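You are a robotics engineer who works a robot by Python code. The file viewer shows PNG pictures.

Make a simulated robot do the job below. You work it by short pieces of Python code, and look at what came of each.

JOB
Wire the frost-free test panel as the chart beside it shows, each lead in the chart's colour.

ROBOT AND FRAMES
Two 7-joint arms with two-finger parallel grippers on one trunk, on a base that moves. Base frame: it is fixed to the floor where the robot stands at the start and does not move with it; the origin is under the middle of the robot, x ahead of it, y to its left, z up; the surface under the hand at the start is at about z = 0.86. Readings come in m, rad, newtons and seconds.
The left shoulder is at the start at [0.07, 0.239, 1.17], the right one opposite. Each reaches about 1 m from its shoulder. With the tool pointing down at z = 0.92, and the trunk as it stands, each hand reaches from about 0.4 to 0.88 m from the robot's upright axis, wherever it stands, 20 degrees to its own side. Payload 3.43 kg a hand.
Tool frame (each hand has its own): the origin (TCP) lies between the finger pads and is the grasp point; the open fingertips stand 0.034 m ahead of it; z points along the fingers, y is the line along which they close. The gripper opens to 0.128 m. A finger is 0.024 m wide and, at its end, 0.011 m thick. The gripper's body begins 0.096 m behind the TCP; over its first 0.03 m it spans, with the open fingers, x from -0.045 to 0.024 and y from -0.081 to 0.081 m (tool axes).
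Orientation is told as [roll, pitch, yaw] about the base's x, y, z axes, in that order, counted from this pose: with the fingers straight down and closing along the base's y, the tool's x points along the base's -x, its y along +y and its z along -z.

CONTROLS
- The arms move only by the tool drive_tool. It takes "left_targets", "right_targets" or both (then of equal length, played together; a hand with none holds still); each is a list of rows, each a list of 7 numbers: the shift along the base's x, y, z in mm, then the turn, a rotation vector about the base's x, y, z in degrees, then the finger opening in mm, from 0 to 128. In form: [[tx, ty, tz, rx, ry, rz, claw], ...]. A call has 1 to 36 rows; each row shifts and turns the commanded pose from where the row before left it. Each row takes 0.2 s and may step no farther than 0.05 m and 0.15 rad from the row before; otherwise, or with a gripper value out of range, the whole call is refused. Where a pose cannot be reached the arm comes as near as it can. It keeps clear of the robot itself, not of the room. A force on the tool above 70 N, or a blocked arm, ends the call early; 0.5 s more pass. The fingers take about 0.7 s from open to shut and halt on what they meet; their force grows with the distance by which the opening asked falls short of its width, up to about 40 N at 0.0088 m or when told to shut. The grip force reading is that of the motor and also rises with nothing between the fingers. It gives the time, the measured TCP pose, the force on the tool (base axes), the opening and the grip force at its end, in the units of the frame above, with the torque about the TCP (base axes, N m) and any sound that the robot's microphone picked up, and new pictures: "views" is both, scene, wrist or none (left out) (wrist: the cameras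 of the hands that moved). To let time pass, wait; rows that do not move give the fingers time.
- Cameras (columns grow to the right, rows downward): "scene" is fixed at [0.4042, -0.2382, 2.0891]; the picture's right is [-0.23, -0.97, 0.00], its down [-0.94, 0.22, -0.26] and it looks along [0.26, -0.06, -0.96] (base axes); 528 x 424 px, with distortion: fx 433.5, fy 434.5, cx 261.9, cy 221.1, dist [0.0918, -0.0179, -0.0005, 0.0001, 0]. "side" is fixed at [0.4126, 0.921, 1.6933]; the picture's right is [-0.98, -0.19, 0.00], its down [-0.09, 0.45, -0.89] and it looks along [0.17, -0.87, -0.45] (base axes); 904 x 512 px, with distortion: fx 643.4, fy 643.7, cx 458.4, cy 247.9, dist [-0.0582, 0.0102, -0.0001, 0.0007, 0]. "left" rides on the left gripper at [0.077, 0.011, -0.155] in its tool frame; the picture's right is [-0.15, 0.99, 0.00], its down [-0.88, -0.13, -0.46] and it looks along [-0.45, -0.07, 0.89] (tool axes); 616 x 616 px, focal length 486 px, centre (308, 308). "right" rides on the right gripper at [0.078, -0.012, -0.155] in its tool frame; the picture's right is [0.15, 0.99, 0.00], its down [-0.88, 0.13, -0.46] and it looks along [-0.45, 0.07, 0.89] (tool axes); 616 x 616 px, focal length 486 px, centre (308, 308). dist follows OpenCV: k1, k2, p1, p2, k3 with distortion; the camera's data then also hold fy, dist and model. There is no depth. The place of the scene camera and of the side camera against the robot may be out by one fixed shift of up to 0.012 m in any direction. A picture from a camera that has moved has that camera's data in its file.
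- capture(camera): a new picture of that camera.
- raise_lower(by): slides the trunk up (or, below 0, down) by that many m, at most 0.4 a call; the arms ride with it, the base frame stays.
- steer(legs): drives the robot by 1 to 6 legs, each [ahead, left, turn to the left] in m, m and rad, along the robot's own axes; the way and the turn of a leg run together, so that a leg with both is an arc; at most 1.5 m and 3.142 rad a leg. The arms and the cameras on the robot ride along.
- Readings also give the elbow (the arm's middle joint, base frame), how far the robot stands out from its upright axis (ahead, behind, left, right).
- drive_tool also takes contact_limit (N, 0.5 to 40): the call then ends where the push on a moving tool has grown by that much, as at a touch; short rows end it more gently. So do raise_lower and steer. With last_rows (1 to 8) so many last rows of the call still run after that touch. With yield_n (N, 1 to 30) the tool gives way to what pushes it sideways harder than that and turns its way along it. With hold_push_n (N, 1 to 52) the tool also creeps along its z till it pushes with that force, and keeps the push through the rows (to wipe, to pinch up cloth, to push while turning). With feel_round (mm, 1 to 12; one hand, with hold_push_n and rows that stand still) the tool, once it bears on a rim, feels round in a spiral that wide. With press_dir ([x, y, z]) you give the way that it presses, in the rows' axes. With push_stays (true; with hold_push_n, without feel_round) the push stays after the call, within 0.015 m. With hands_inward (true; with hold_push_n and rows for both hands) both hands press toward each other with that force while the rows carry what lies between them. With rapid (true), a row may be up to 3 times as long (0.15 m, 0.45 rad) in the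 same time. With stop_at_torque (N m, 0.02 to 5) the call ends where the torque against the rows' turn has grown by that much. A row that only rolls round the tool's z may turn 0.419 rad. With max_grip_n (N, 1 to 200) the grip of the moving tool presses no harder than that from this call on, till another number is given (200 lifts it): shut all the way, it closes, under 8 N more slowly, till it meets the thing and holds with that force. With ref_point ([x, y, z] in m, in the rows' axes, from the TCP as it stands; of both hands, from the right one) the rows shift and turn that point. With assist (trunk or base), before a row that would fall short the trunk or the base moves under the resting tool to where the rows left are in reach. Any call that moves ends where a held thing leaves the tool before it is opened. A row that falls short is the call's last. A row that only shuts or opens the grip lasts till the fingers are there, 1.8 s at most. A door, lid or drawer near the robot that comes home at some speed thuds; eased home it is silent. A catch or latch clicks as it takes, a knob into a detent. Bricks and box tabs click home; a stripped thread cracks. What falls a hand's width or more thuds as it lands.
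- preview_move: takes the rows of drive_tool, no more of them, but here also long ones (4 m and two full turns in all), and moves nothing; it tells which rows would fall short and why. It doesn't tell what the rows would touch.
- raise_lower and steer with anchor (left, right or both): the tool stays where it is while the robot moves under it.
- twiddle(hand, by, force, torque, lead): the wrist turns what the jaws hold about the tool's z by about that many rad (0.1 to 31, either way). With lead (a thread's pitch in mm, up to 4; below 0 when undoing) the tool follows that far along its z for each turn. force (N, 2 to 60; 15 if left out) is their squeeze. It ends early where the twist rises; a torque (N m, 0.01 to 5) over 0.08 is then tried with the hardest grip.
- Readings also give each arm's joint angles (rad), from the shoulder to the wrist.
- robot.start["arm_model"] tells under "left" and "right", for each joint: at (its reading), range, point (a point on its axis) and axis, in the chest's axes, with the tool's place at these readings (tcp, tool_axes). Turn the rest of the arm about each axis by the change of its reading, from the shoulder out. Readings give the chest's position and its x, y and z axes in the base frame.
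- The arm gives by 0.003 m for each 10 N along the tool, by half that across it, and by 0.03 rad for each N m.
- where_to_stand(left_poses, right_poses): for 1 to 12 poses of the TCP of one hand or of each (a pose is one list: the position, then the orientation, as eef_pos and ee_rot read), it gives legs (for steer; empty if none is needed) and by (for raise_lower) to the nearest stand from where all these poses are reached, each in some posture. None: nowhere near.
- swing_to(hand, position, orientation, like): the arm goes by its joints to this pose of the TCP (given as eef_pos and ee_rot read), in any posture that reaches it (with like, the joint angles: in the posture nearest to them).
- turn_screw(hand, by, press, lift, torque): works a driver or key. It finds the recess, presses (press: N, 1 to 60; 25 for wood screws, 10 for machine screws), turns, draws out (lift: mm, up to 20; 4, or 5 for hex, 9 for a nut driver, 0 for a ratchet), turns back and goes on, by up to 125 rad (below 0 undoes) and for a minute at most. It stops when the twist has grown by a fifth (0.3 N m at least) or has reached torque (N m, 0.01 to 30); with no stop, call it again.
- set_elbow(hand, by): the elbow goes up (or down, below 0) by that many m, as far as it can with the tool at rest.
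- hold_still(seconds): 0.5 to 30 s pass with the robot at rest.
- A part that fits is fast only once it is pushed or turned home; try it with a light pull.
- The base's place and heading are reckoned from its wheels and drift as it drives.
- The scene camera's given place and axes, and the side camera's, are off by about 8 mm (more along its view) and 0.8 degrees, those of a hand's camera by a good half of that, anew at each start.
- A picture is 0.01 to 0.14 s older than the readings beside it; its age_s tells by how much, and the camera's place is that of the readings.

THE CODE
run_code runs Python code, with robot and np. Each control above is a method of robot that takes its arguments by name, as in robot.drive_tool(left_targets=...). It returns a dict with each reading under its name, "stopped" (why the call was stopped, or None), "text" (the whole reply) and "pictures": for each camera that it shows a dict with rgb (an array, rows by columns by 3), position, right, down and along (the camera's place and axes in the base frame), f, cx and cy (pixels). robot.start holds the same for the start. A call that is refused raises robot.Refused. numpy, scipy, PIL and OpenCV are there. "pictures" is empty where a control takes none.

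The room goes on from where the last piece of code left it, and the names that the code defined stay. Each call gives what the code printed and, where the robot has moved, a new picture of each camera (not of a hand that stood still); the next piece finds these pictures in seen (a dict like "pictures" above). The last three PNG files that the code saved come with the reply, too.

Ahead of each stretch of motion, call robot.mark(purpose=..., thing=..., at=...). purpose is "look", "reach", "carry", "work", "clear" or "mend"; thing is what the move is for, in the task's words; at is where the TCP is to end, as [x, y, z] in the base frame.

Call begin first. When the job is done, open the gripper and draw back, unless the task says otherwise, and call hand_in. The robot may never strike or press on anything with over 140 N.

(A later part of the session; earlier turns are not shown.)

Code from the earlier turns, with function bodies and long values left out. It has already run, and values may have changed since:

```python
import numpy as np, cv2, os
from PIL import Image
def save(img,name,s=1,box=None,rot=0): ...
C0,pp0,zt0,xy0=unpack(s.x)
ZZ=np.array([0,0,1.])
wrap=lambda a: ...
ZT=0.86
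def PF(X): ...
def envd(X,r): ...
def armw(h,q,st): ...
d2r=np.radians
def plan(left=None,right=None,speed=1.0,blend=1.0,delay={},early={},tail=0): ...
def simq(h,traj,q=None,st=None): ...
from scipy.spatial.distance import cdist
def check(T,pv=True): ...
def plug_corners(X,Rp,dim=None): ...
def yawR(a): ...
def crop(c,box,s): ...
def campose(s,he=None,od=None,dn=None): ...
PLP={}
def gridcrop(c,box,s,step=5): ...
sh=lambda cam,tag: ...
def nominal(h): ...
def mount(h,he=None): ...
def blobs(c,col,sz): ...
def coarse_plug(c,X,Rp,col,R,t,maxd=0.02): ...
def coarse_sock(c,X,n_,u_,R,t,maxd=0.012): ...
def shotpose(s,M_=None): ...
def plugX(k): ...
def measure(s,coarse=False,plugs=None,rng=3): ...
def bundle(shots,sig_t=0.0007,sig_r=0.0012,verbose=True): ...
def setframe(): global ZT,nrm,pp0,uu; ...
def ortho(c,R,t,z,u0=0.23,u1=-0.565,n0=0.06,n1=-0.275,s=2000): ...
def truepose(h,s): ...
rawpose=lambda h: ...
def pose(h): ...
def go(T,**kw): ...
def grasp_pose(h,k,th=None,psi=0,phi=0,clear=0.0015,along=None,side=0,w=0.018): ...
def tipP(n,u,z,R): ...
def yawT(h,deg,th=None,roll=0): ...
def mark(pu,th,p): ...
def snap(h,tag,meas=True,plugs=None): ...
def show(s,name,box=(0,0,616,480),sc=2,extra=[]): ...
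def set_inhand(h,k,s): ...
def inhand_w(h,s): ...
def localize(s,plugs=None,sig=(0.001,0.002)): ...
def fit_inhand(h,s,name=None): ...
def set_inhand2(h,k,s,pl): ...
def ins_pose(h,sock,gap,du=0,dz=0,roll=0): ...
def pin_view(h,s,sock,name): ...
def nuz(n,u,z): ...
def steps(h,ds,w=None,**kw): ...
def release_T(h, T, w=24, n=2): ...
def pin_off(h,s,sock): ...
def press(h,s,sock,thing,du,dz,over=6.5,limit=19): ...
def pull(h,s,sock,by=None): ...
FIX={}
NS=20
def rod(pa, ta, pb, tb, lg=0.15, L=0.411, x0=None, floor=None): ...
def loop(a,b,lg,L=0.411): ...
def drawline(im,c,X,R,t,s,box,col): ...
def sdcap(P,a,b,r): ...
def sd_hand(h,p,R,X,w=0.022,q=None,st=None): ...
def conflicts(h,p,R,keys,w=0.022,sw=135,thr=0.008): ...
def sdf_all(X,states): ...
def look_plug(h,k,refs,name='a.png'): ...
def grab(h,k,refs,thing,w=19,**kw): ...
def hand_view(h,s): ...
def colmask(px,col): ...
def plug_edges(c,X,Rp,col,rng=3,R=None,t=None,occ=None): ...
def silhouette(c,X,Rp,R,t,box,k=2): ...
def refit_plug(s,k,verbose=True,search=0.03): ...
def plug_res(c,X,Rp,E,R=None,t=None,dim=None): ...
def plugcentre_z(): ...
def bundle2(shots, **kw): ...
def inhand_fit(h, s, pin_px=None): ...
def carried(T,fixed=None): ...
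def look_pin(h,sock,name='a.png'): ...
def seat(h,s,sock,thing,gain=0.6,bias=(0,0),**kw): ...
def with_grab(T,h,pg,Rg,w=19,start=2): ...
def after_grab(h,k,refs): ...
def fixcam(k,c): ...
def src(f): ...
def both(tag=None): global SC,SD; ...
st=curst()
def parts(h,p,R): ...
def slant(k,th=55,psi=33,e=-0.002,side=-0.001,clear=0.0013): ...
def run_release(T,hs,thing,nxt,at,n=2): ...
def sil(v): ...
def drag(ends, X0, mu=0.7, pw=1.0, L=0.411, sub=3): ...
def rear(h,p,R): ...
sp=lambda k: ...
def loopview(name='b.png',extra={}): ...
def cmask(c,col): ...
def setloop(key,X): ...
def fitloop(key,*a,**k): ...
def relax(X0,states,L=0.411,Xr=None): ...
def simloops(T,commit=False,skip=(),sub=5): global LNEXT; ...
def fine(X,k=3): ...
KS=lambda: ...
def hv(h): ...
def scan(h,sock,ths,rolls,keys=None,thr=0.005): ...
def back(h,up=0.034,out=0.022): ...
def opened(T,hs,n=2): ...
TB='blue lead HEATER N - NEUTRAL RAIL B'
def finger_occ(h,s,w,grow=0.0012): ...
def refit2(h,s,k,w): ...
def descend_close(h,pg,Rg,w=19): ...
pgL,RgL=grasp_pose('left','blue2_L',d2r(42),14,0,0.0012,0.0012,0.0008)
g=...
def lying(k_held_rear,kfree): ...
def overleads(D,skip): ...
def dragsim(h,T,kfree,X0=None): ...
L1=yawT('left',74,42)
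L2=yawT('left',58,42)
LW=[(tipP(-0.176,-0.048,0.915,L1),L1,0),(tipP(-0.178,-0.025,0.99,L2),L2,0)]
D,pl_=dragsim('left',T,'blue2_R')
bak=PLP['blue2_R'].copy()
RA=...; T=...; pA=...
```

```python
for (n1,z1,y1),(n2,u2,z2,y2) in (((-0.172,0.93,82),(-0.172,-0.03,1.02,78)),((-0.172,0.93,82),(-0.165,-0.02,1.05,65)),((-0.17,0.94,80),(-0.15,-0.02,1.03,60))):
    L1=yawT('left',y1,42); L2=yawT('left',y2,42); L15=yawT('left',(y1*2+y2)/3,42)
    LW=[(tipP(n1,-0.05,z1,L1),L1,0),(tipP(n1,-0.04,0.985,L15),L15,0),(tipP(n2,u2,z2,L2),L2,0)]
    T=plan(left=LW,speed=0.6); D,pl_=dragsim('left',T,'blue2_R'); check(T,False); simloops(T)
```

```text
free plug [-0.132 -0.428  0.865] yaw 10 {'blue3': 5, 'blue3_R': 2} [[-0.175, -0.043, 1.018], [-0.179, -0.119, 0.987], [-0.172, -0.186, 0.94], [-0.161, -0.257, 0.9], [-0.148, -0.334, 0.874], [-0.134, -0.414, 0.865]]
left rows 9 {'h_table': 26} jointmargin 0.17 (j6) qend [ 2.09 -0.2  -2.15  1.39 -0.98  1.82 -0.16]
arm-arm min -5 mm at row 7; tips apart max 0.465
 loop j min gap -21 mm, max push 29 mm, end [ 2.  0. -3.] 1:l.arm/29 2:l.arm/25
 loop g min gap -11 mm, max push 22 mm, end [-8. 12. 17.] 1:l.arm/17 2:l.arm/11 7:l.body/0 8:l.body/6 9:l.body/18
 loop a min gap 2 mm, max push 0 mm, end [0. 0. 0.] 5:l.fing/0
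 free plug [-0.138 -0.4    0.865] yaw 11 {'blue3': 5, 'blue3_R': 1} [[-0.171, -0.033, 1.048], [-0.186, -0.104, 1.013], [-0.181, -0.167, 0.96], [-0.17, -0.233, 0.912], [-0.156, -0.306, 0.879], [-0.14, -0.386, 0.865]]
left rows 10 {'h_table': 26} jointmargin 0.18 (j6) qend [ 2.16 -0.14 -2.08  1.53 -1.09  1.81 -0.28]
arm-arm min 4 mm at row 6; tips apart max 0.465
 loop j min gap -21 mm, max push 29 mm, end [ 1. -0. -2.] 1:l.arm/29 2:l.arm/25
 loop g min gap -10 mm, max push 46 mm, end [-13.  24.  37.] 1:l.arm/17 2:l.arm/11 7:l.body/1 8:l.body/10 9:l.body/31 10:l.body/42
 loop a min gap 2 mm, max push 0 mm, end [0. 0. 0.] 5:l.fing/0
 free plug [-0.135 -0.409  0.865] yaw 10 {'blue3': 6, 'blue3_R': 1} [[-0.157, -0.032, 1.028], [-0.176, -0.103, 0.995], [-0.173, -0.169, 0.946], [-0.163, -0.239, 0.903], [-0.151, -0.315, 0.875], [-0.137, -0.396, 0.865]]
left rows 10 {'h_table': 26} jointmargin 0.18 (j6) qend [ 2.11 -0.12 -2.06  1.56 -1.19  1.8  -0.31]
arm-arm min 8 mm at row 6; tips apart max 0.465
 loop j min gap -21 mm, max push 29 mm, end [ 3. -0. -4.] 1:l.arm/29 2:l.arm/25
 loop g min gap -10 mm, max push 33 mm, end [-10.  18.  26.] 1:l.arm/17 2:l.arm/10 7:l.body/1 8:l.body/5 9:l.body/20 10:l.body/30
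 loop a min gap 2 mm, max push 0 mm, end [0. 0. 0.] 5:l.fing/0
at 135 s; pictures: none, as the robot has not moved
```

```python
L1=yawT('left',79,42); L15=yawT('left',70,42); L2=yawT('left',48,42,-6)
LW=[(tipP(-0.17,-0.05,0.94,L1),L1,0),(tipP(-0.172,-0.04,0.985,L15),L15,0),(tipP(-0.14,-0.02,1.02,L2),L2,0)]
T=plan(left=LW,speed=0.6); D,pl_=dragsim('left',T,'blue2_R')
PLP['blue2_R']=pl_
pgR,RgR=grasp_pose('right','blue2_R',d2r(42),0); phR=pgR+nuz(0,0,0.021)
for wp,yw,th,dl in (((-0.075,-0.49,0.99),-72,28,0),((-0.08,-0.485,0.96),-72,30,0),((-0.07,-0.49,0.97),-68,30,0)):
    R1=yawT('right',yw,th); T=plan(left=LW,right=[(tipP(*wp,R1),R1,24),(phR,RgR,24)],speed=0.55,delay={'right':dl},early={'left':3}); print('--',wp); check(T,False); simloops(T)
PLP['blue2_R']=bak
```

```text
free plug [-0.136 -0.409  0.865] yaw 10 {'blue3': 5, 'blue3_R': 0} [[-0.149, -0.03, 1.018], [-0.177, -0.099, 0.985], [-0.176, -0.166, 0.938], [-0.166, -0.237, 0.898], [-0.153, -0.314, 0.873], [-0.138, -0.395, 0.865]]
-- (-0.075, -0.49, 0.99)
left rows 16 {'h_table': 26} jointmargin 0.18 (j6) qend [ 2.13 -0.08 -2.05  1.76 -1.37  1.69 -0.29]
right rows 16 {'h_table': 47} jointmargin 0.41 (j3) qend [ 1.82  0.51 -2.15  1.74 -2.    1.56 -0.82]
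arm-arm min 22 mm at row 4; tips apart max 0.465
 loop j min gap -21 mm, max push 29 mm, end [ 1. -0. -1.] 1:l.arm/29 2:l.arm/25
 loop g min gap -10 mm, max push 27 mm, end [-9. 14. 21.] 1:l.arm/17 2:l.arm/10 9:l.body/0 10:l.body/1 11:l.body/11 12:l.body/20 13:l.body/25 14:l.body/26 15:l.body/27 16:l.body/27
 loop a min gap 2 mm, max push 0 mm, end [0. 0. 0.] 5:l.fing/0
-- (-0.08, -0.485, 0.96)
left rows 16 {'h_table': 26} jointmargin 0.18 (j6) qend [ 2.13 -0.08 -2.05  1.76 -1.37  1.69 -0.29]
right rows 16 {'h_table': 47, 'a_rwall': 58} jointmargin 0.42 (j3) qend [ 1.81  0.51 -2.15  1.74 -2.01  1.56 -0.82]
arm-arm min 9 mm at row 4; tips apart max 0.465
 loop j min gap -21 mm, max push 29 mm, end [ 1. -0. -1.] 1:l.arm/29 2:l.arm/25
 loop g min gap -10 mm, max push 27 mm, end [-9. 14. 21.] 1:l.arm/17 2:l.arm/10 9:l.body/0 10:l.body/1 11:l.body/11 12:l.body/20 13:l.body/25 14:l.body/26 15:l.body/27 16:l.body/27
 loop a min gap 2 mm, max push 0 mm, end [0. 0. 0.] 5:l.fing/0
-- (-0.07, -0.49, 0.97)
left rows 16 {'h_table': 26} jointmargin 0.18 (j6) qend [ 2.13 -0.08 -2.05  1.76 -1.37  1.69 -0.29]
right rows 16 {'h_table': 47, 'a_rwall': 57} jointmargin 0.42 (j3) qend [ 1.81  0.51 -2.14  1.74 -2.01  1.57 -0.83]
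arm-arm min 14 mm at row 4; tips apart max 0.465
 loop j min gap -21 mm, max push 29 mm, end [ 1. -0. -1.] 1:l.arm/29 2:l.arm/25
 loop g min gap -10 mm, max push 27 mm, end [-9. 14. 21.] 1:l.arm/17 2:l.arm/10 9:l.body/0 10:l.body/1 11:l.body/11 12:l.body/20 13:l.body/25 14:l.body/26 15:l.body/27 16:l.body/27
 loop a min gap 2 mm, max push 0 mm, end [0. 0. 0.] 5:l.fing/0
at 135 s; pictures: none, as the robot has not moved
```

```python
PLP['blue2_R']=pl_
R1=yawT('right',-72,27); T=plan(left=LW,right=[(tipP(-0.068,-0.495,1.01,R1),R1,24),(phR,RgR,24)],speed=0.55,early={'left':3}); check(T)
mark('carry',TB,T['left'][-1][0]); r=go(T)
s=look_plug('right','blue2_R',['brown1_R','yel1_R'])
```

```text
left rows 16 {'h_table': 26} jointmargin 0.18 (j6) qend [ 2.13 -0.08 -2.05  1.76 -1.37  1.69 -0.29]
right rows 16 {'h_table': 47} jointmargin 0.41 (j3) qend [ 1.82  0.5  -2.16  1.74 -2.    1.56 -0.82]
arm-arm min 34 mm at row 4; tips apart max 0.465
preview: every row is in reach
left err mm(n,u,z) [-2.  -0.4  1.7] deg [ 0.37  0.19 -0.11]
right err mm(n,u,z) [ 0.  -0.3  1.4] deg [ 0.41  0.16 -0.08]
  > left joints allow a turn about the tool's z of: [2.618, -3.316]
  > right joints allow a turn about the tool's z of: [4.189, -2.269]
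left tip [-0.14 -0.02  1.02] F(n,u,z) [-0.3 -0.5 -0.4] w 0.0111 g 39.7 q [ 2.13 -0.08 -2.04  1.77 -1.37  1.7  -0.28] el [-0.205  0.152  1.381]
right tip [-0.1358 -0.409   0.8893] F(n,u,z) [ 1.2 -0.1  0.3] w 0.023 g 0.1 q [ 1.82  0.51 -2.15  1.75 -2.    1.56 -0.82] el [-0.407 -0.417  1.245]
t 138.5 chest z 1.1669
right localized on [] ['brown1_R', 'yel1_R'] dn [-0.  -0.1 -0.1 -0.   0.2  0.8] rms 0.36
blue2_R moved n,u mm [-0.2  9.4] yaw to table 11.5 pts 61 rms 0.2 at [-0.1361 -0.3991]
at 139 s; pictures: scene, right, left, side, a.png
```

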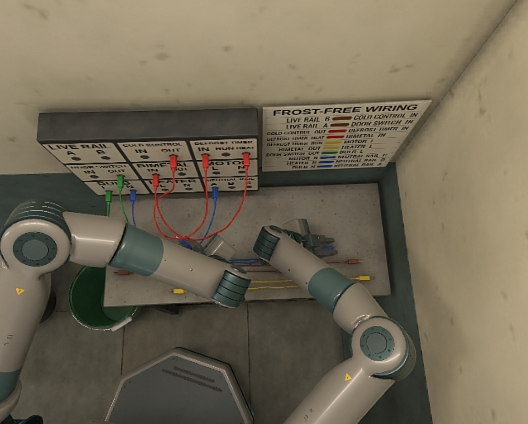

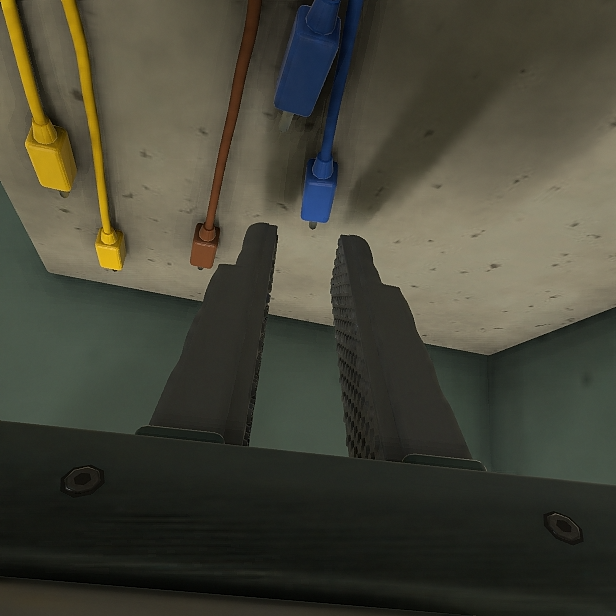

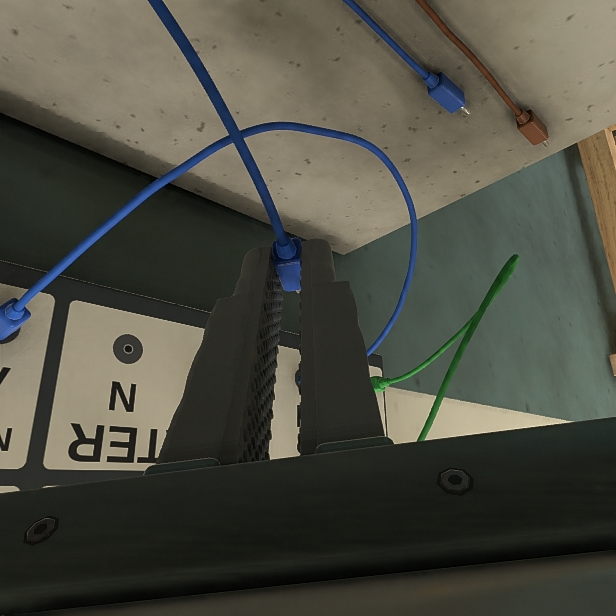

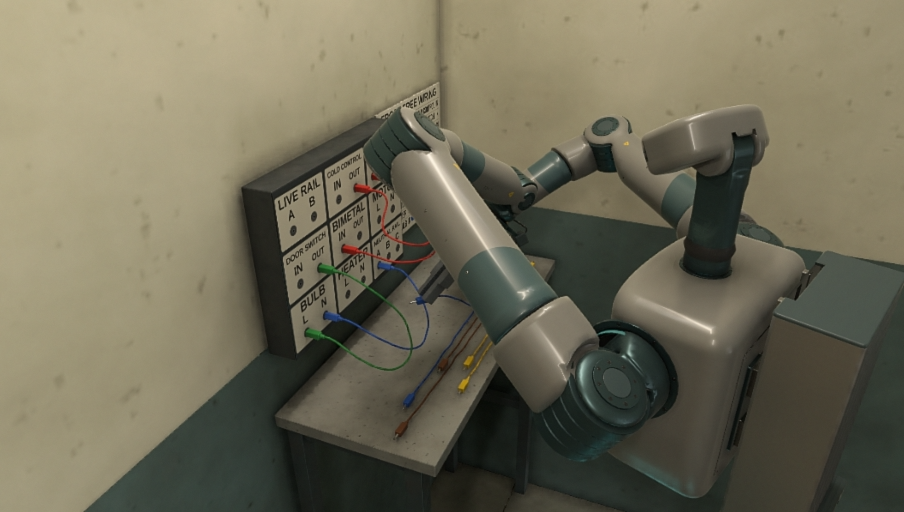

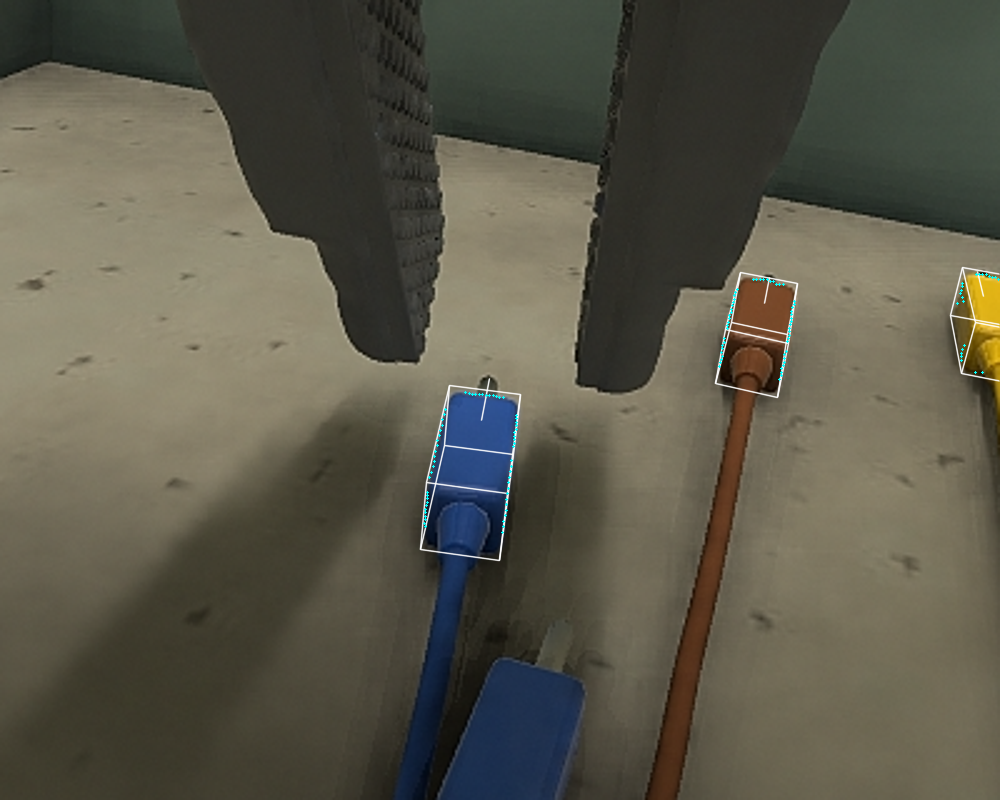

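```python
refit2('right',s,'blue3_R',0.023)
g=grab('right','blue2_R',['brown1_R','yel1_R','yel2_R'],TB,w=20,th=d2r(42),clear=0.0012)
inhand_fit('right',g); Image.fromarray(hand_view('right',g)).save('a.png')
both(); V=[(SC,*FIX['scene']),(SD,*FIX['side']),hv('left')]
loopview('b.png')
```

```text
blue3_R refit n,u mm [0.1 0.2] yaw 0.9 pts 61 rms 0.85 at [-0.1578 -0.3425]
clear {'panel': 112, 'wall': 145, 'rwall': 172, 'table': 26}
right err mm(n,u,z) [ 0.  -1.1 -0.1] deg [-0.06  0.08  0.14]
  > right joints allow a turn about the tool's z of: [4.189, -2.269]
right tip [-0.1361 -0.3995  0.868 ] F(n,u,z) [ 0.  -0.2  1.8] w 0.0105 g 39.6 q [ 1.78  0.5  -2.16  1.76 -2.04  1.55 -0.79] el [-0.402 -0.412  1.235]
t 140.2 chest z 1.1669
right localized on [] ['brown1_R', 'yel1_R', 'yel2_R'] dn [ 0.4  2.  -0.1  0.3 -0.   2.5] rms 0.92
in hand right [0.001  0.     0.0368] 42.03299076362909
right front edge off 0.07 px -> along 0.02 up 0.02 mm
at 140 s; pictures: scene, right, side, a.png, b.png
```

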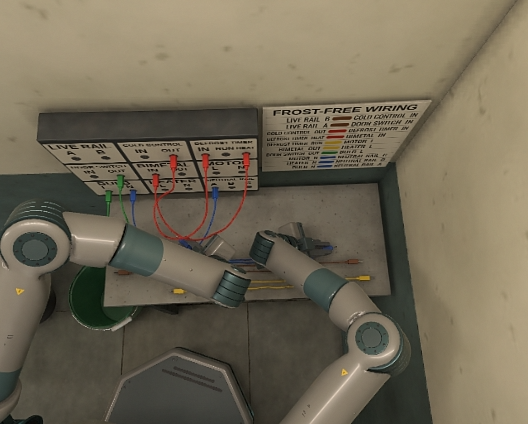

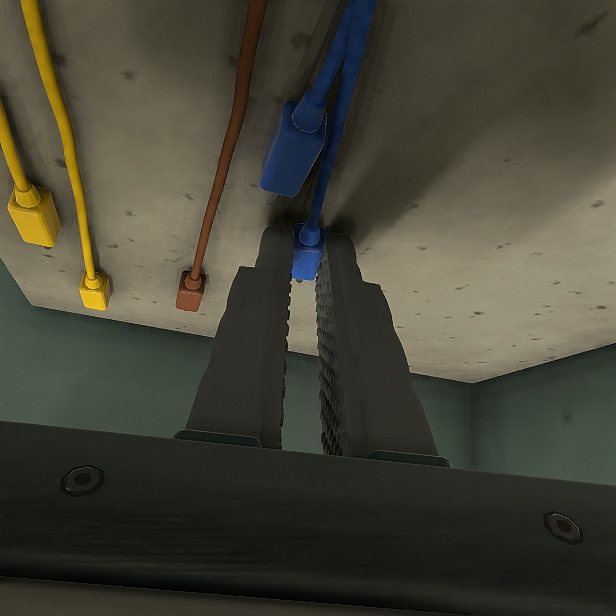

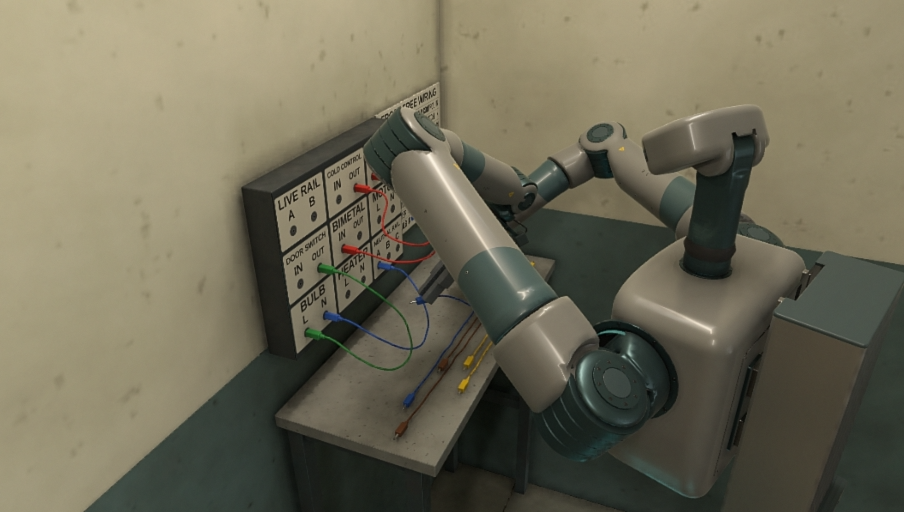

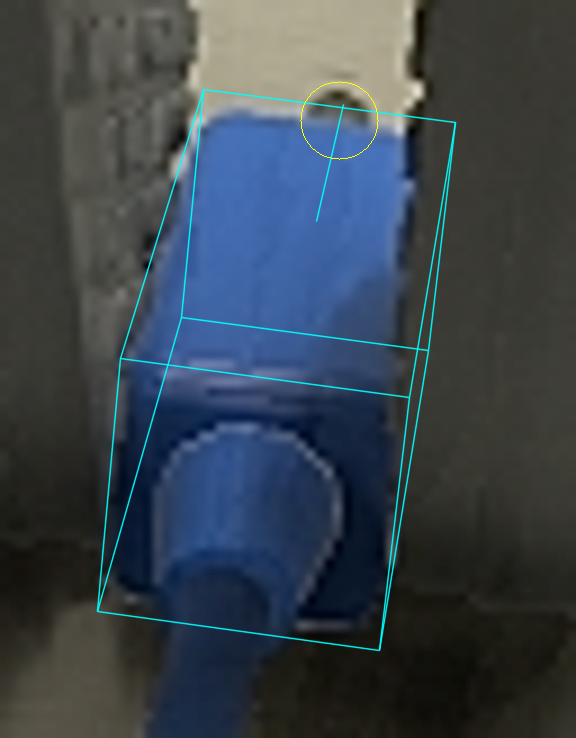

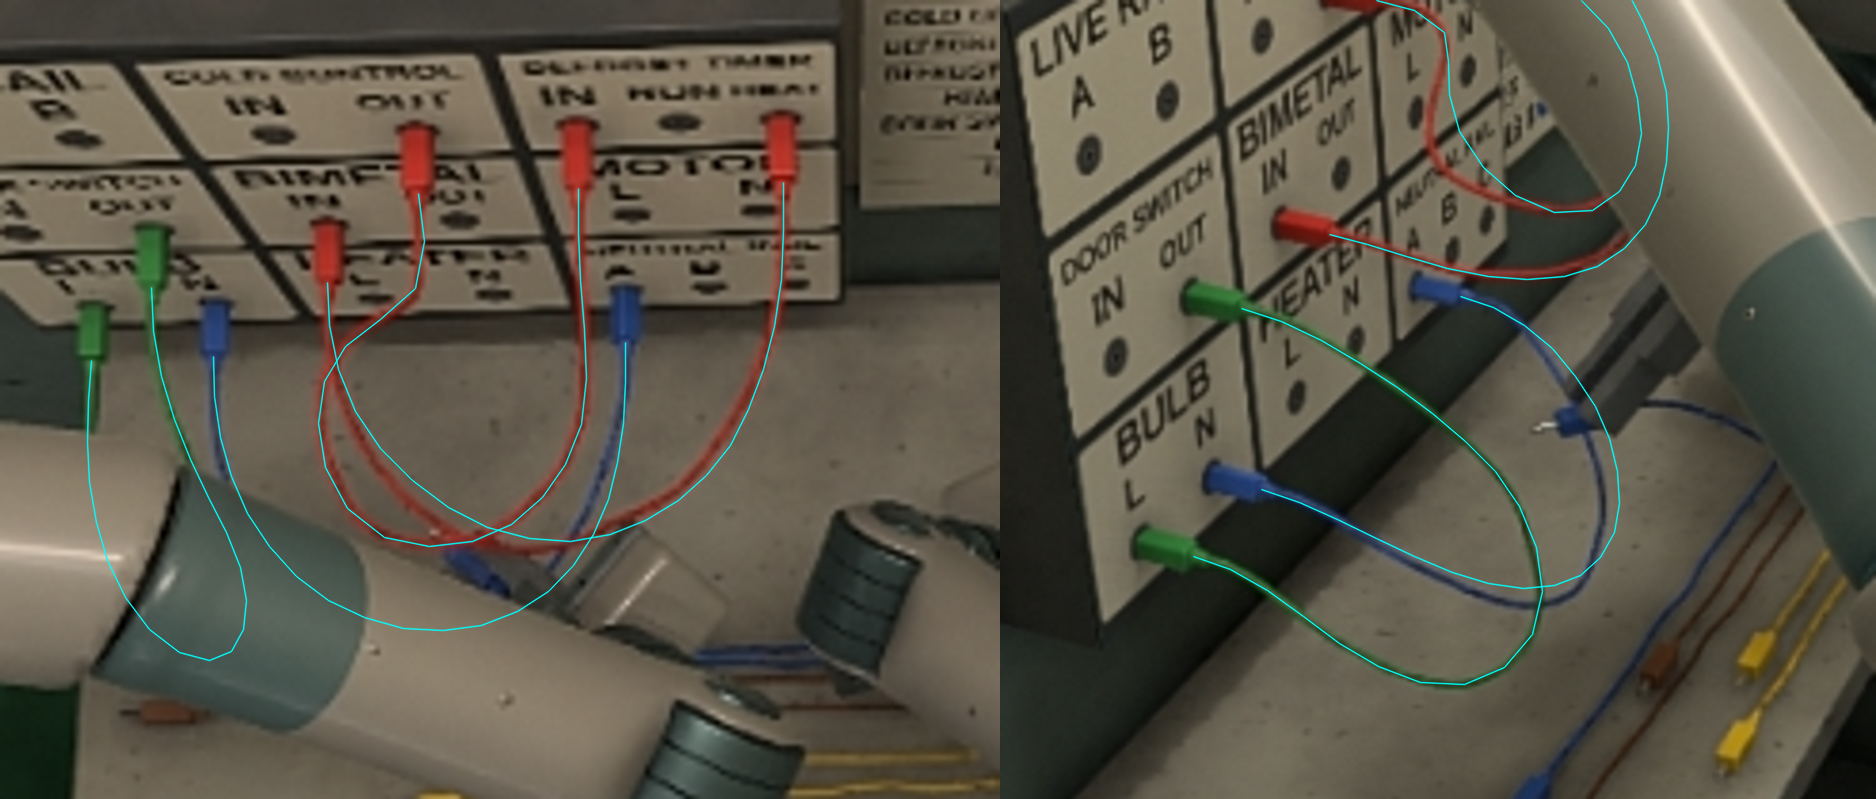

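```python
fitloop('j',V,maxd=0.008); fitloop('a',V[1:],maxd=0.006)
pA,RA=ins_pose('left','H_N',0.006,roll=-25)
L3=yawT('left',15,42,-20)
LW=[(tipP(-0.09,-0.025,1.012,L3),L3,0),(pA,RA,0)]
for roll in (20,28,35):
    pB,RB=ins_pose('right','NR_B',0.006,roll=roll)
    Ra=yawT('right',-62,42,0); Rb=yawT('right',-30,42,roll*0.4); Rc=yawT('right',-8,42,roll*0.85)
    RW=[(tipP(-0.125,-0.365,0.925,Ra),Ra,0),(tipP(-0.095,-0.25,0.99,Rb),Rb,0),(tipP(-0.06,-0.165,1.015,Rc),Rc,0),(pB,RB,0)]
    T=plan(left=LW,right=RW,speed=0.75); print('--',roll); check(T,False); simloops(T); carried(T)
    Q=simq('right',T['right']); print([int(envd(*armw('right',q,st))['rwall']*1000) for q in Q])
```

```text
j moved up to 16 mm; out to n -0.161, low z 1.149, u -0.099..0.022
a moved up to 12 mm; out to n -0.154, low z 0.947, u -0.097..0.110
-- 20
left rows 16 {'h_panel': 47} jointmargin 0.32 (j6) qend [ 2.15  0.4  -2.15  2.16 -2.2   1.12 -0.63]
right rows 16 {'h_panel': 49, 'h_table': 25, 'a_rwall': 57} jointmargin 0.40 (j3) qend [ 1.97  0.6  -1.99  1.93 -1.92  0.65 -1.78]
arm-arm min 14 mm at row 4; tips apart max 0.403
 loop j min gap -1 mm, max push 37 mm, end [13. 17. 31.] 10:l.box/0 11:l.box/1 12:l.box/15 13:l.box/32 14:l.wrist/29 15:l.box/30 16:l.box/35
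 loop g min gap -1 mm, max push 45 mm, end [-20.   8.  39.] 11:l.fing/0 12:l.fing/1 13:l.fing/15 14:l.fing/29 15:l.fing/45 16:l.fing/44
 carried cable: height over table [5, 11, 21, 29, 35, 39, 43, 47, 51, 55, 59, 62, 65, 69, 73, 77, 78] max chord 0.386 {}
[89, 88, 85, 81, 78, 75, 73, 70, 67, 64, 62, 60, 58, 58, 60, 64, 65]
-- 28
left rows 17 {'h_panel': 47} jointmargin 0.32 (j6) qend [ 2.15  0.4  -2.15  2.16 -2.2   1.12 -0.63]
right rows 17 {'h_panel': 49, 'h_table': 25, 'a_rwall': 43} jointmargin 0.39 (j4) qend [ 1.95  0.64 -2.    1.91 -1.85  0.53 -1.8 ]
arm-arm min 14 mm at row 4; tips apart max 0.403
 loop j min gap 0 mm, max push 37 mm, end [13. 17. 31.] 10:l.box/0 11:l.box/0 12:l.box/5 13:l.box/19 14:l.box/35 15:l.wrist/29 16:l.box/31 17:l.wrist/35
 loop g min gap -1 mm, max push 30 mm, end [-16.  -1.  24.] 12:l.fing/0 13:l.fing/7 14:l.fing/20 15:l.fing/27 16:r.body/27 17:l.fing/27
 carried cable: height over table [5, 11, 20, 29, 35, 39, 42, 46, 50, 53, 57, 60, 63, 66, 69, 74, 77, 78] max chord 0.386 {}
[89, 88, 85, 81, 78, 74, 70, 66, 62, 58, 53, 50, 46, 44, 44, 47, 51, 52]
-- 35
left rows 18 {'h_panel': 47} jointmargin 0.32 (j6) qend [ 2.15  0.4  -2.15  2.16 -2.2   1.12 -0.63]
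right rows 18 {'h_panel': 49, 'h_table': 25, 'a_rwall': 32} jointmargin 0.39 (j4) qend [ 1.95  0.67 -2.03  1.89 -1.77  0.4  -1.83]
arm-arm min 14 mm at row 4; tips apart max 0.403
 loop j min gap 0 mm, max push 35 mm, end [ 1.  4. 32.] 11:l.box/0 12:l.box/0 13:l.box/9 14:l.box/22 15:l.box/31 16:l.wrist/29 17:l.box/30 18:l.box/32
 loop g min gap 0 mm, max push 27 mm, end [ 1. -6. 26.] 13:l.fing/0 14:l.fing/12 15:l.fing/23 16:l.fing/15 17:l.fing/24 18:l.fing/25
 carried cable: height over table [5, 11, 20, 28, 34, 38, 41, 45, 48, 52, 55, 58, 61, 64, 67, 70, 74, 77, 78] max chord 0.386 {}
[89, 88, 85, 82, 77, 73, 68, 63, 58, 53, 48, 43, 39, 35, 33, 34, 38, 43, 44]
at 140 s; pictures: none, as the robot has not moved
```

```python
roll=28; pB,RB=ins_pose('right','NR_B',0.006,roll=roll)
Ra=yawT('right',-60,42,0); Rb=yawT('right',-28,42,roll*0.4); Rc=yawT('right',-8,42,roll*0.85)
RW=[(tipP(-0.125,-0.37,0.925,Ra),Ra,0),(tipP(-0.095,-0.255,0.99,Rb),Rb,0),(tipP(-0.06,-0.165,1.015,Rc),Rc,0),(pB,RB,0)]
T=plan(left=LW,right=RW,speed=0.75,early={'left':5}); check(T); simloops(T); Xc=carried(T)
```

```text
left rows 17 {'h_panel': 47} jointmargin 0.32 (j6) qend [ 2.15  0.4  -2.15  2.16 -2.2   1.12 -0.63]
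right rows 17 {'h_panel': 49, 'h_table': 25, 'a_rwall': 42} jointmargin 0.40 (j4) qend [ 1.96  0.64 -2.    1.91 -1.85  0.52 -1.79]
arm-arm min 32 mm at row 3; tips apart max 0.403
preview: every row is in reach
 loop j min gap -1 mm, max push 34 mm, end [-5. -2. 32.] 7:l.box/0 8:l.box/1 9:l.box/14 10:l.box/31 11:l.wrist/29 12:l.box/32 13:l.wrist/32 14:l.wrist/32 15:l.wrist/32 16:l.wrist/32 17:l.wrist/32
 loop g min gap -1 mm, max push 30 mm, end [-16.  -1.  24.] 8:l.fing/0 9:l.fing/1 10:l.fing/23 11:l.fing/16 12:l.fing/28 13:l.fing/26 14:l.fing/26 15:r.body/26 16:r.body/27 17:l.fing/28
 carried cable: height over table [5, 11, 20, 30, 37, 43, 46, 50, 55, 61, 68, 72, 73, 74, 74, 76, 77, 78] max chord 0.386 {}
at 140 s; pictures: scene, side
```

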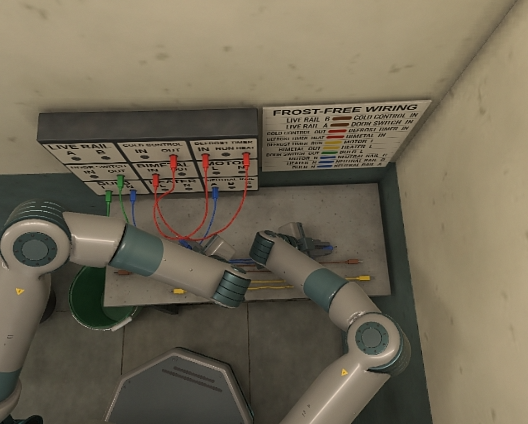

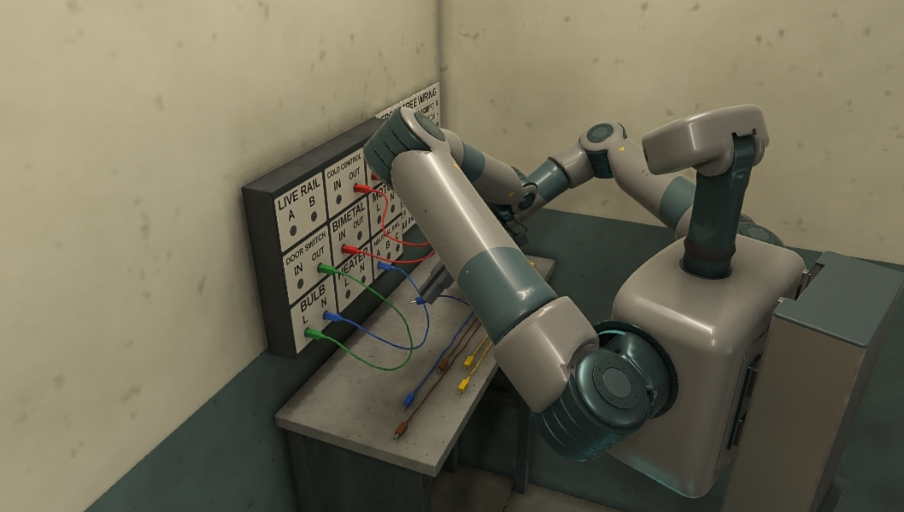

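```python
simloops(T,True); mark('carry',TB,pB); r=go(T)
sL=look_pin('left','H_N','a.png'); sR=look_pin('right','NR_B','b.png')
```

```text
loop j min gap -1 mm, max push 34 mm, end [-5. -2. 32.] 7:l.box/0 8:l.box/1 9:l.box/14 10:l.box/31 11:l.wrist/29 12:l.box/32 13:l.wrist/32 14:l.wrist/32 15:l.wrist/32 16:l.wrist/32 17:l.wrist/32
 loop g min gap -1 mm, max push 30 mm, end [-16.  -1.  24.] 8:l.fing/0 9:l.fing/1 10:l.fing/23 11:l.fing/16 12:l.fing/28 13:l.fing/26 14:l.fing/26 15:r.body/26 16:r.body/27 17:l.fing/28
left err mm(n,u,z) [-1.6  0.2  0.9] deg [ 0.15  0.05 -0.22]
right err mm(n,u,z) [-0.2 -2.9  0.9] deg [ 0.31 -0.1  -0.07]
  > left joints allow a turn about the tool's z of: [2.793, -4.538]
  > right joints allow a turn about the tool's z of: [5.061, -2.269]
left tip [-0.0342 -0.029   1.028 ] F(n,u,z) [ 0.5 -0.2 -0.1] w 0.0111 g 40.1 q [ 2.15  0.4  -2.14  2.18 -2.2   1.14 -0.62] el [-0.157  0.352  1.376]
right tip [-0.0352 -0.1415  1.0282] F(n,u,z) [ 0.3  0.4 -0.3] w 0.0105 g 40.2 q [ 1.96  0.66 -2.01  1.93 -1.87  0.52 -1.78] el [-0.468 -0.453  1.294]
t 145.0 chest z 1.1691
left localized on ['H_L', 'NR_B', 'M_L'] [] dn [-0.3  1.9  0.1 -0.1  0.5  0.3] rms 0.61
left front edge off 3.50 px -> along 1.06 up 1.15 mm
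left pin tip - socket (n,u,z) mm [-6.75  1.38  0.52] axis yaw,pitch deg [-0.2 -0.1] box [269 228 329 318]
right localized on ['H_N', 'NR_C', 'BM_OUT'] [] dn [ 1.1  1.3  0.3  0.1 -0.3  0.6] rms 0.51
right front edge off 0.37 px -> along 0.11 up 0.12 mm
right pin tip - socket (n,u,z) mm [-6.66 -1.66 -0.31] axis yaw,pitch deg [-0.1 -0. ] box [269 217 329 307]
at 145 s; pictures: scene, right, left, side, a.png, b.png
```

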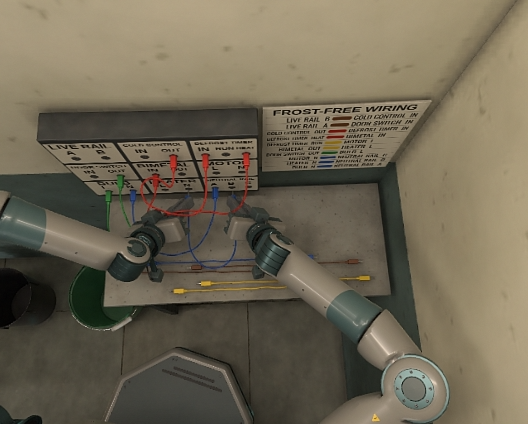

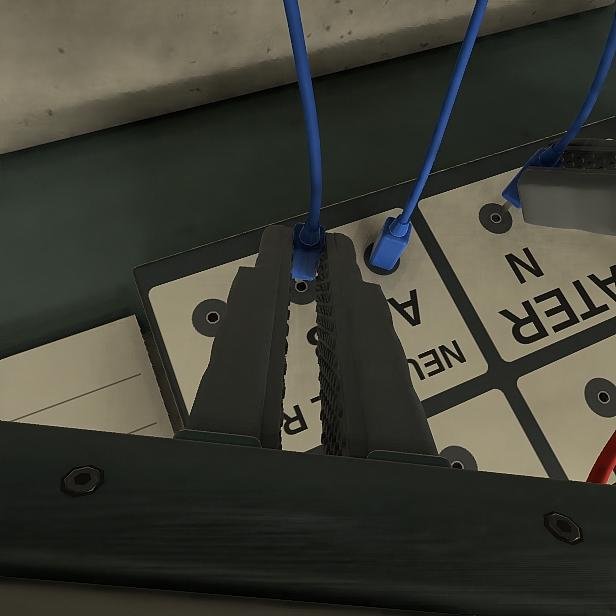

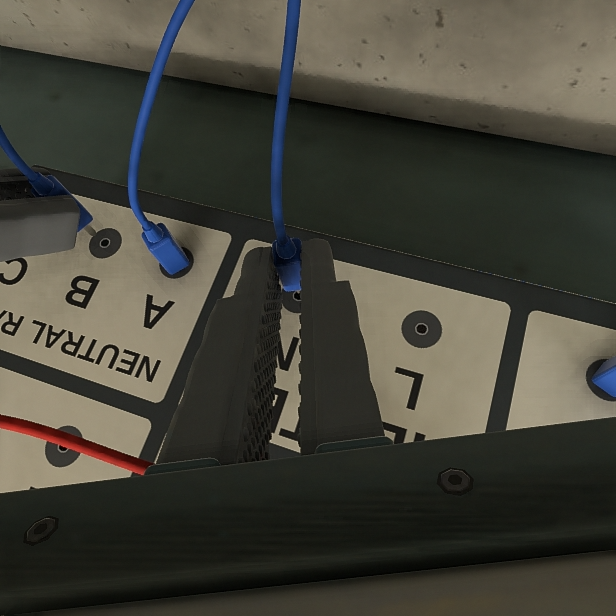

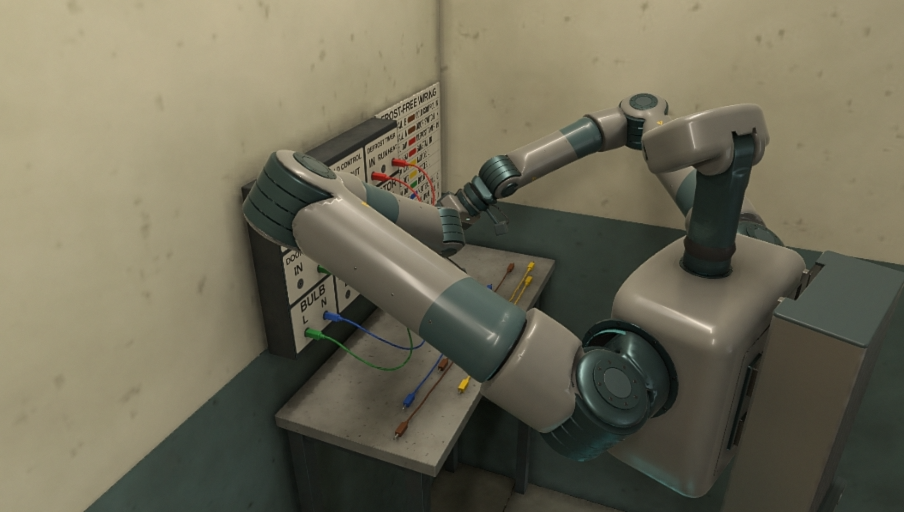

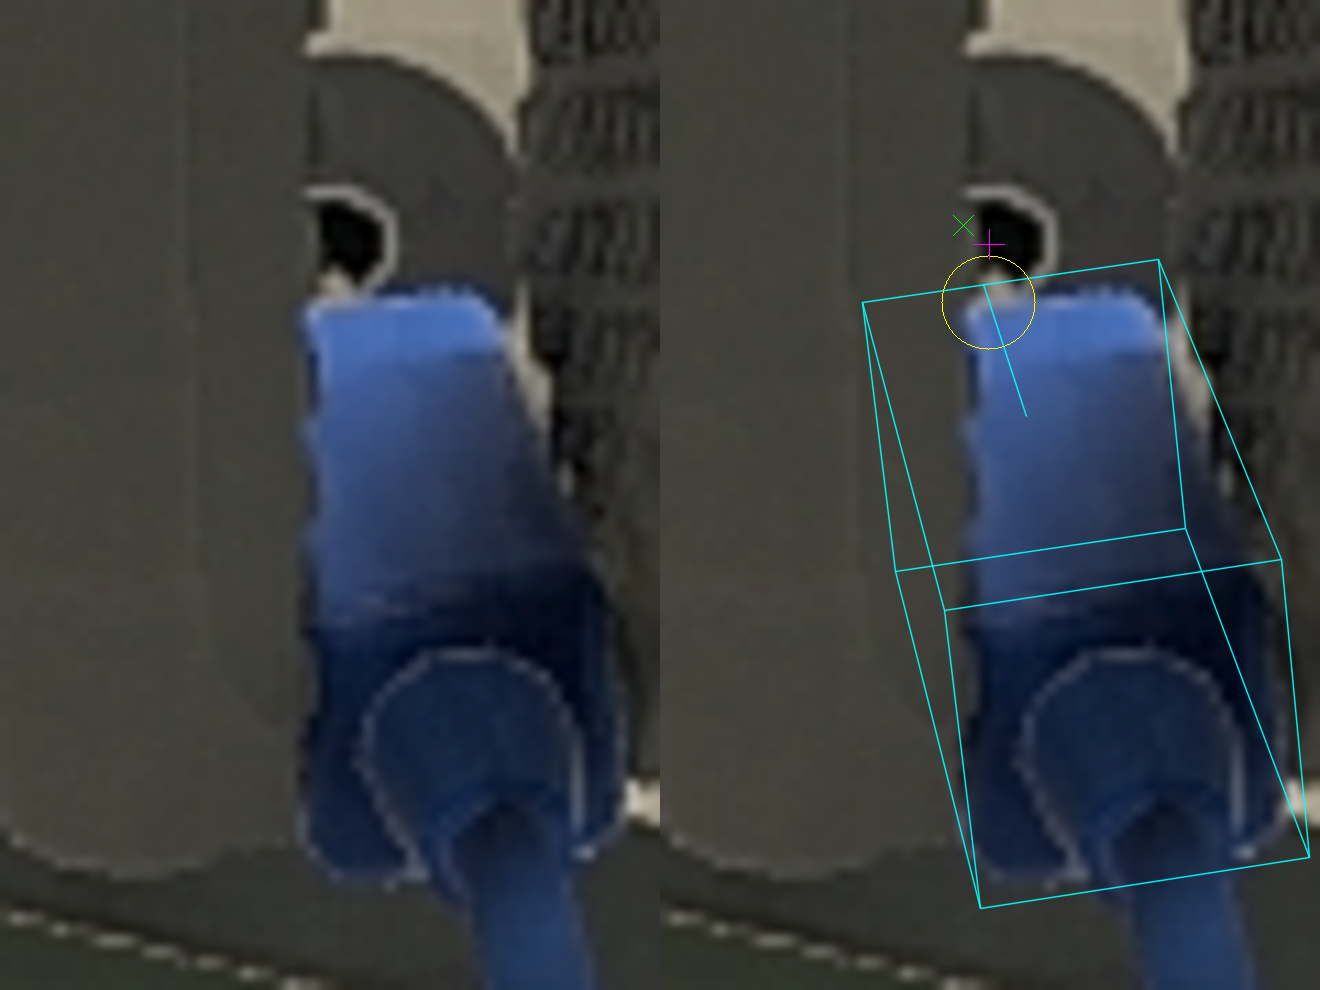

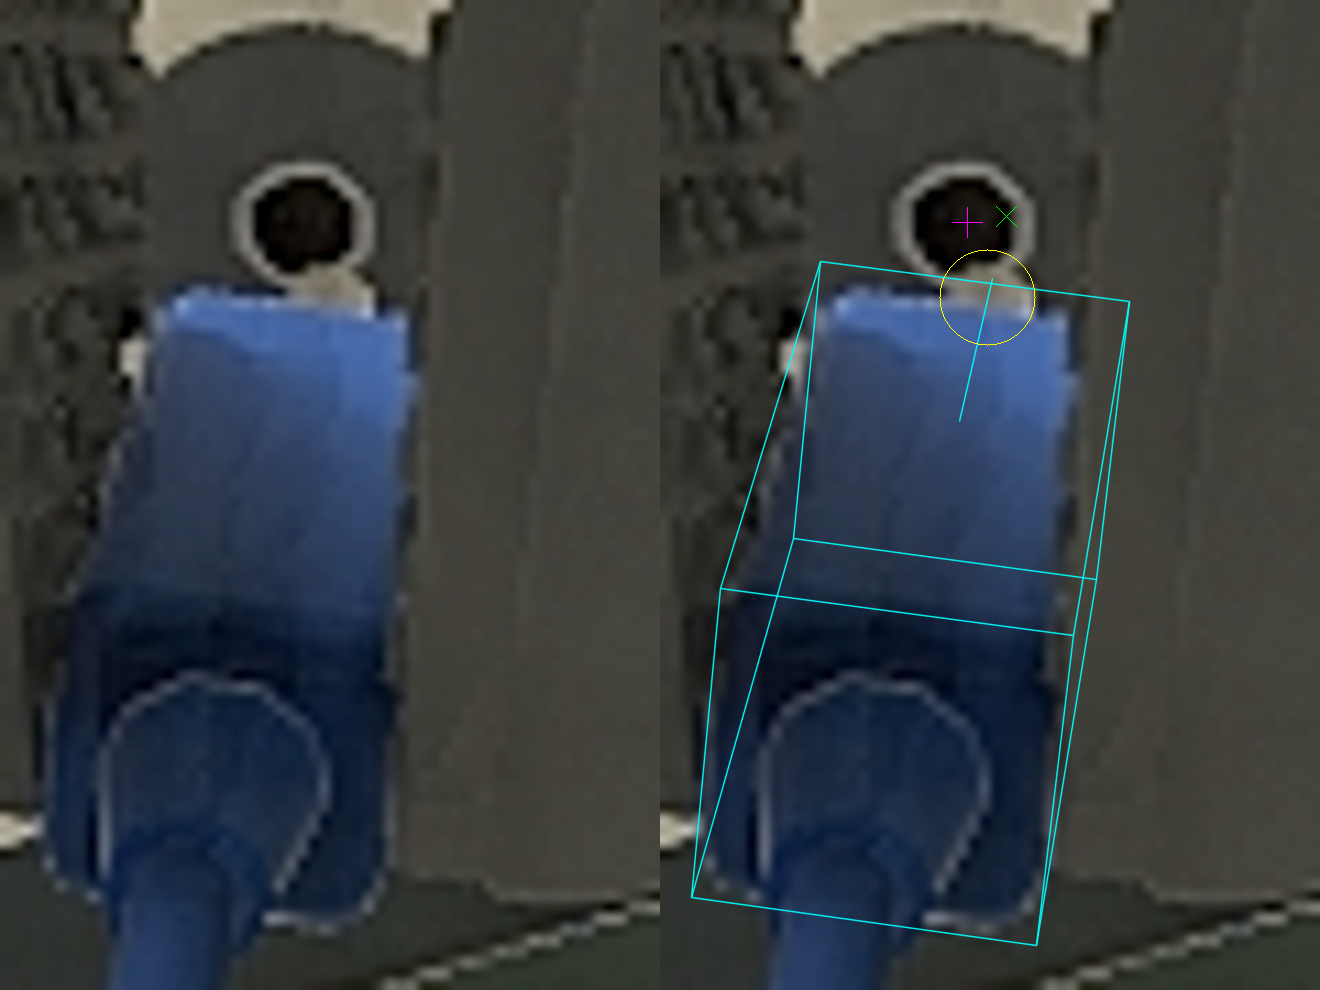

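```python
s3=seat('left',sL,'H_N',TB,gain=0.7,bias=(0.1,0.5))
both(); save(SC['rgb'],'a.png',5,(90,130,290,290))
```

```text
left err mm(n,u,z) [-9.3 -1.8  1.9] deg [ 0.25  0.53 -0.33]
  > left joints allow a turn about the tool's z of: [2.618, -4.712]
  > heard: snap
left tip [-0.0083 -0.0286  1.0283] F(n,u,z) [-17.4   2.7   1.9] w 0.0111 g 39.6 q [ 2.15  0.42 -2.15  2.12 -2.18  1.08 -0.69] el [-0.154  0.353  1.375]
t 147.5 chest z 1.1679
left localized on ['H_L', 'NR_B', 'M_L'] [] dn [-1.   1.1 -0.4  0.8  0.7 -0.3] rms 0.56
depth [12.07  0.05  1.03]
left err mm(n,u,z) [ 0.6 -1.9  1.4] deg [ 0.03 -0.08 -0.05]
  > left joints allow a turn about the tool's z of: [2.618, -4.538]
left tip [-0.0186 -0.0286  1.0283] F(n,u,z) [ 1.3 -1.5 -0.6] w 0.0111 g 40.3 q [ 2.15  0.41 -2.15  2.13 -2.2   1.1  -0.66] el [-0.156  0.355  1.371]
t 148.4 chest z 1.1682
left localized on ['H_L', 'NR_B', 'M_L'] [] dn [-0.9  1.8 -0.3 -0.9  1.9 -0. ] rms 0.71
depth after pull [12.08  0.14  1.12]
at 148 s; pictures: scene, left, side, a.png
```

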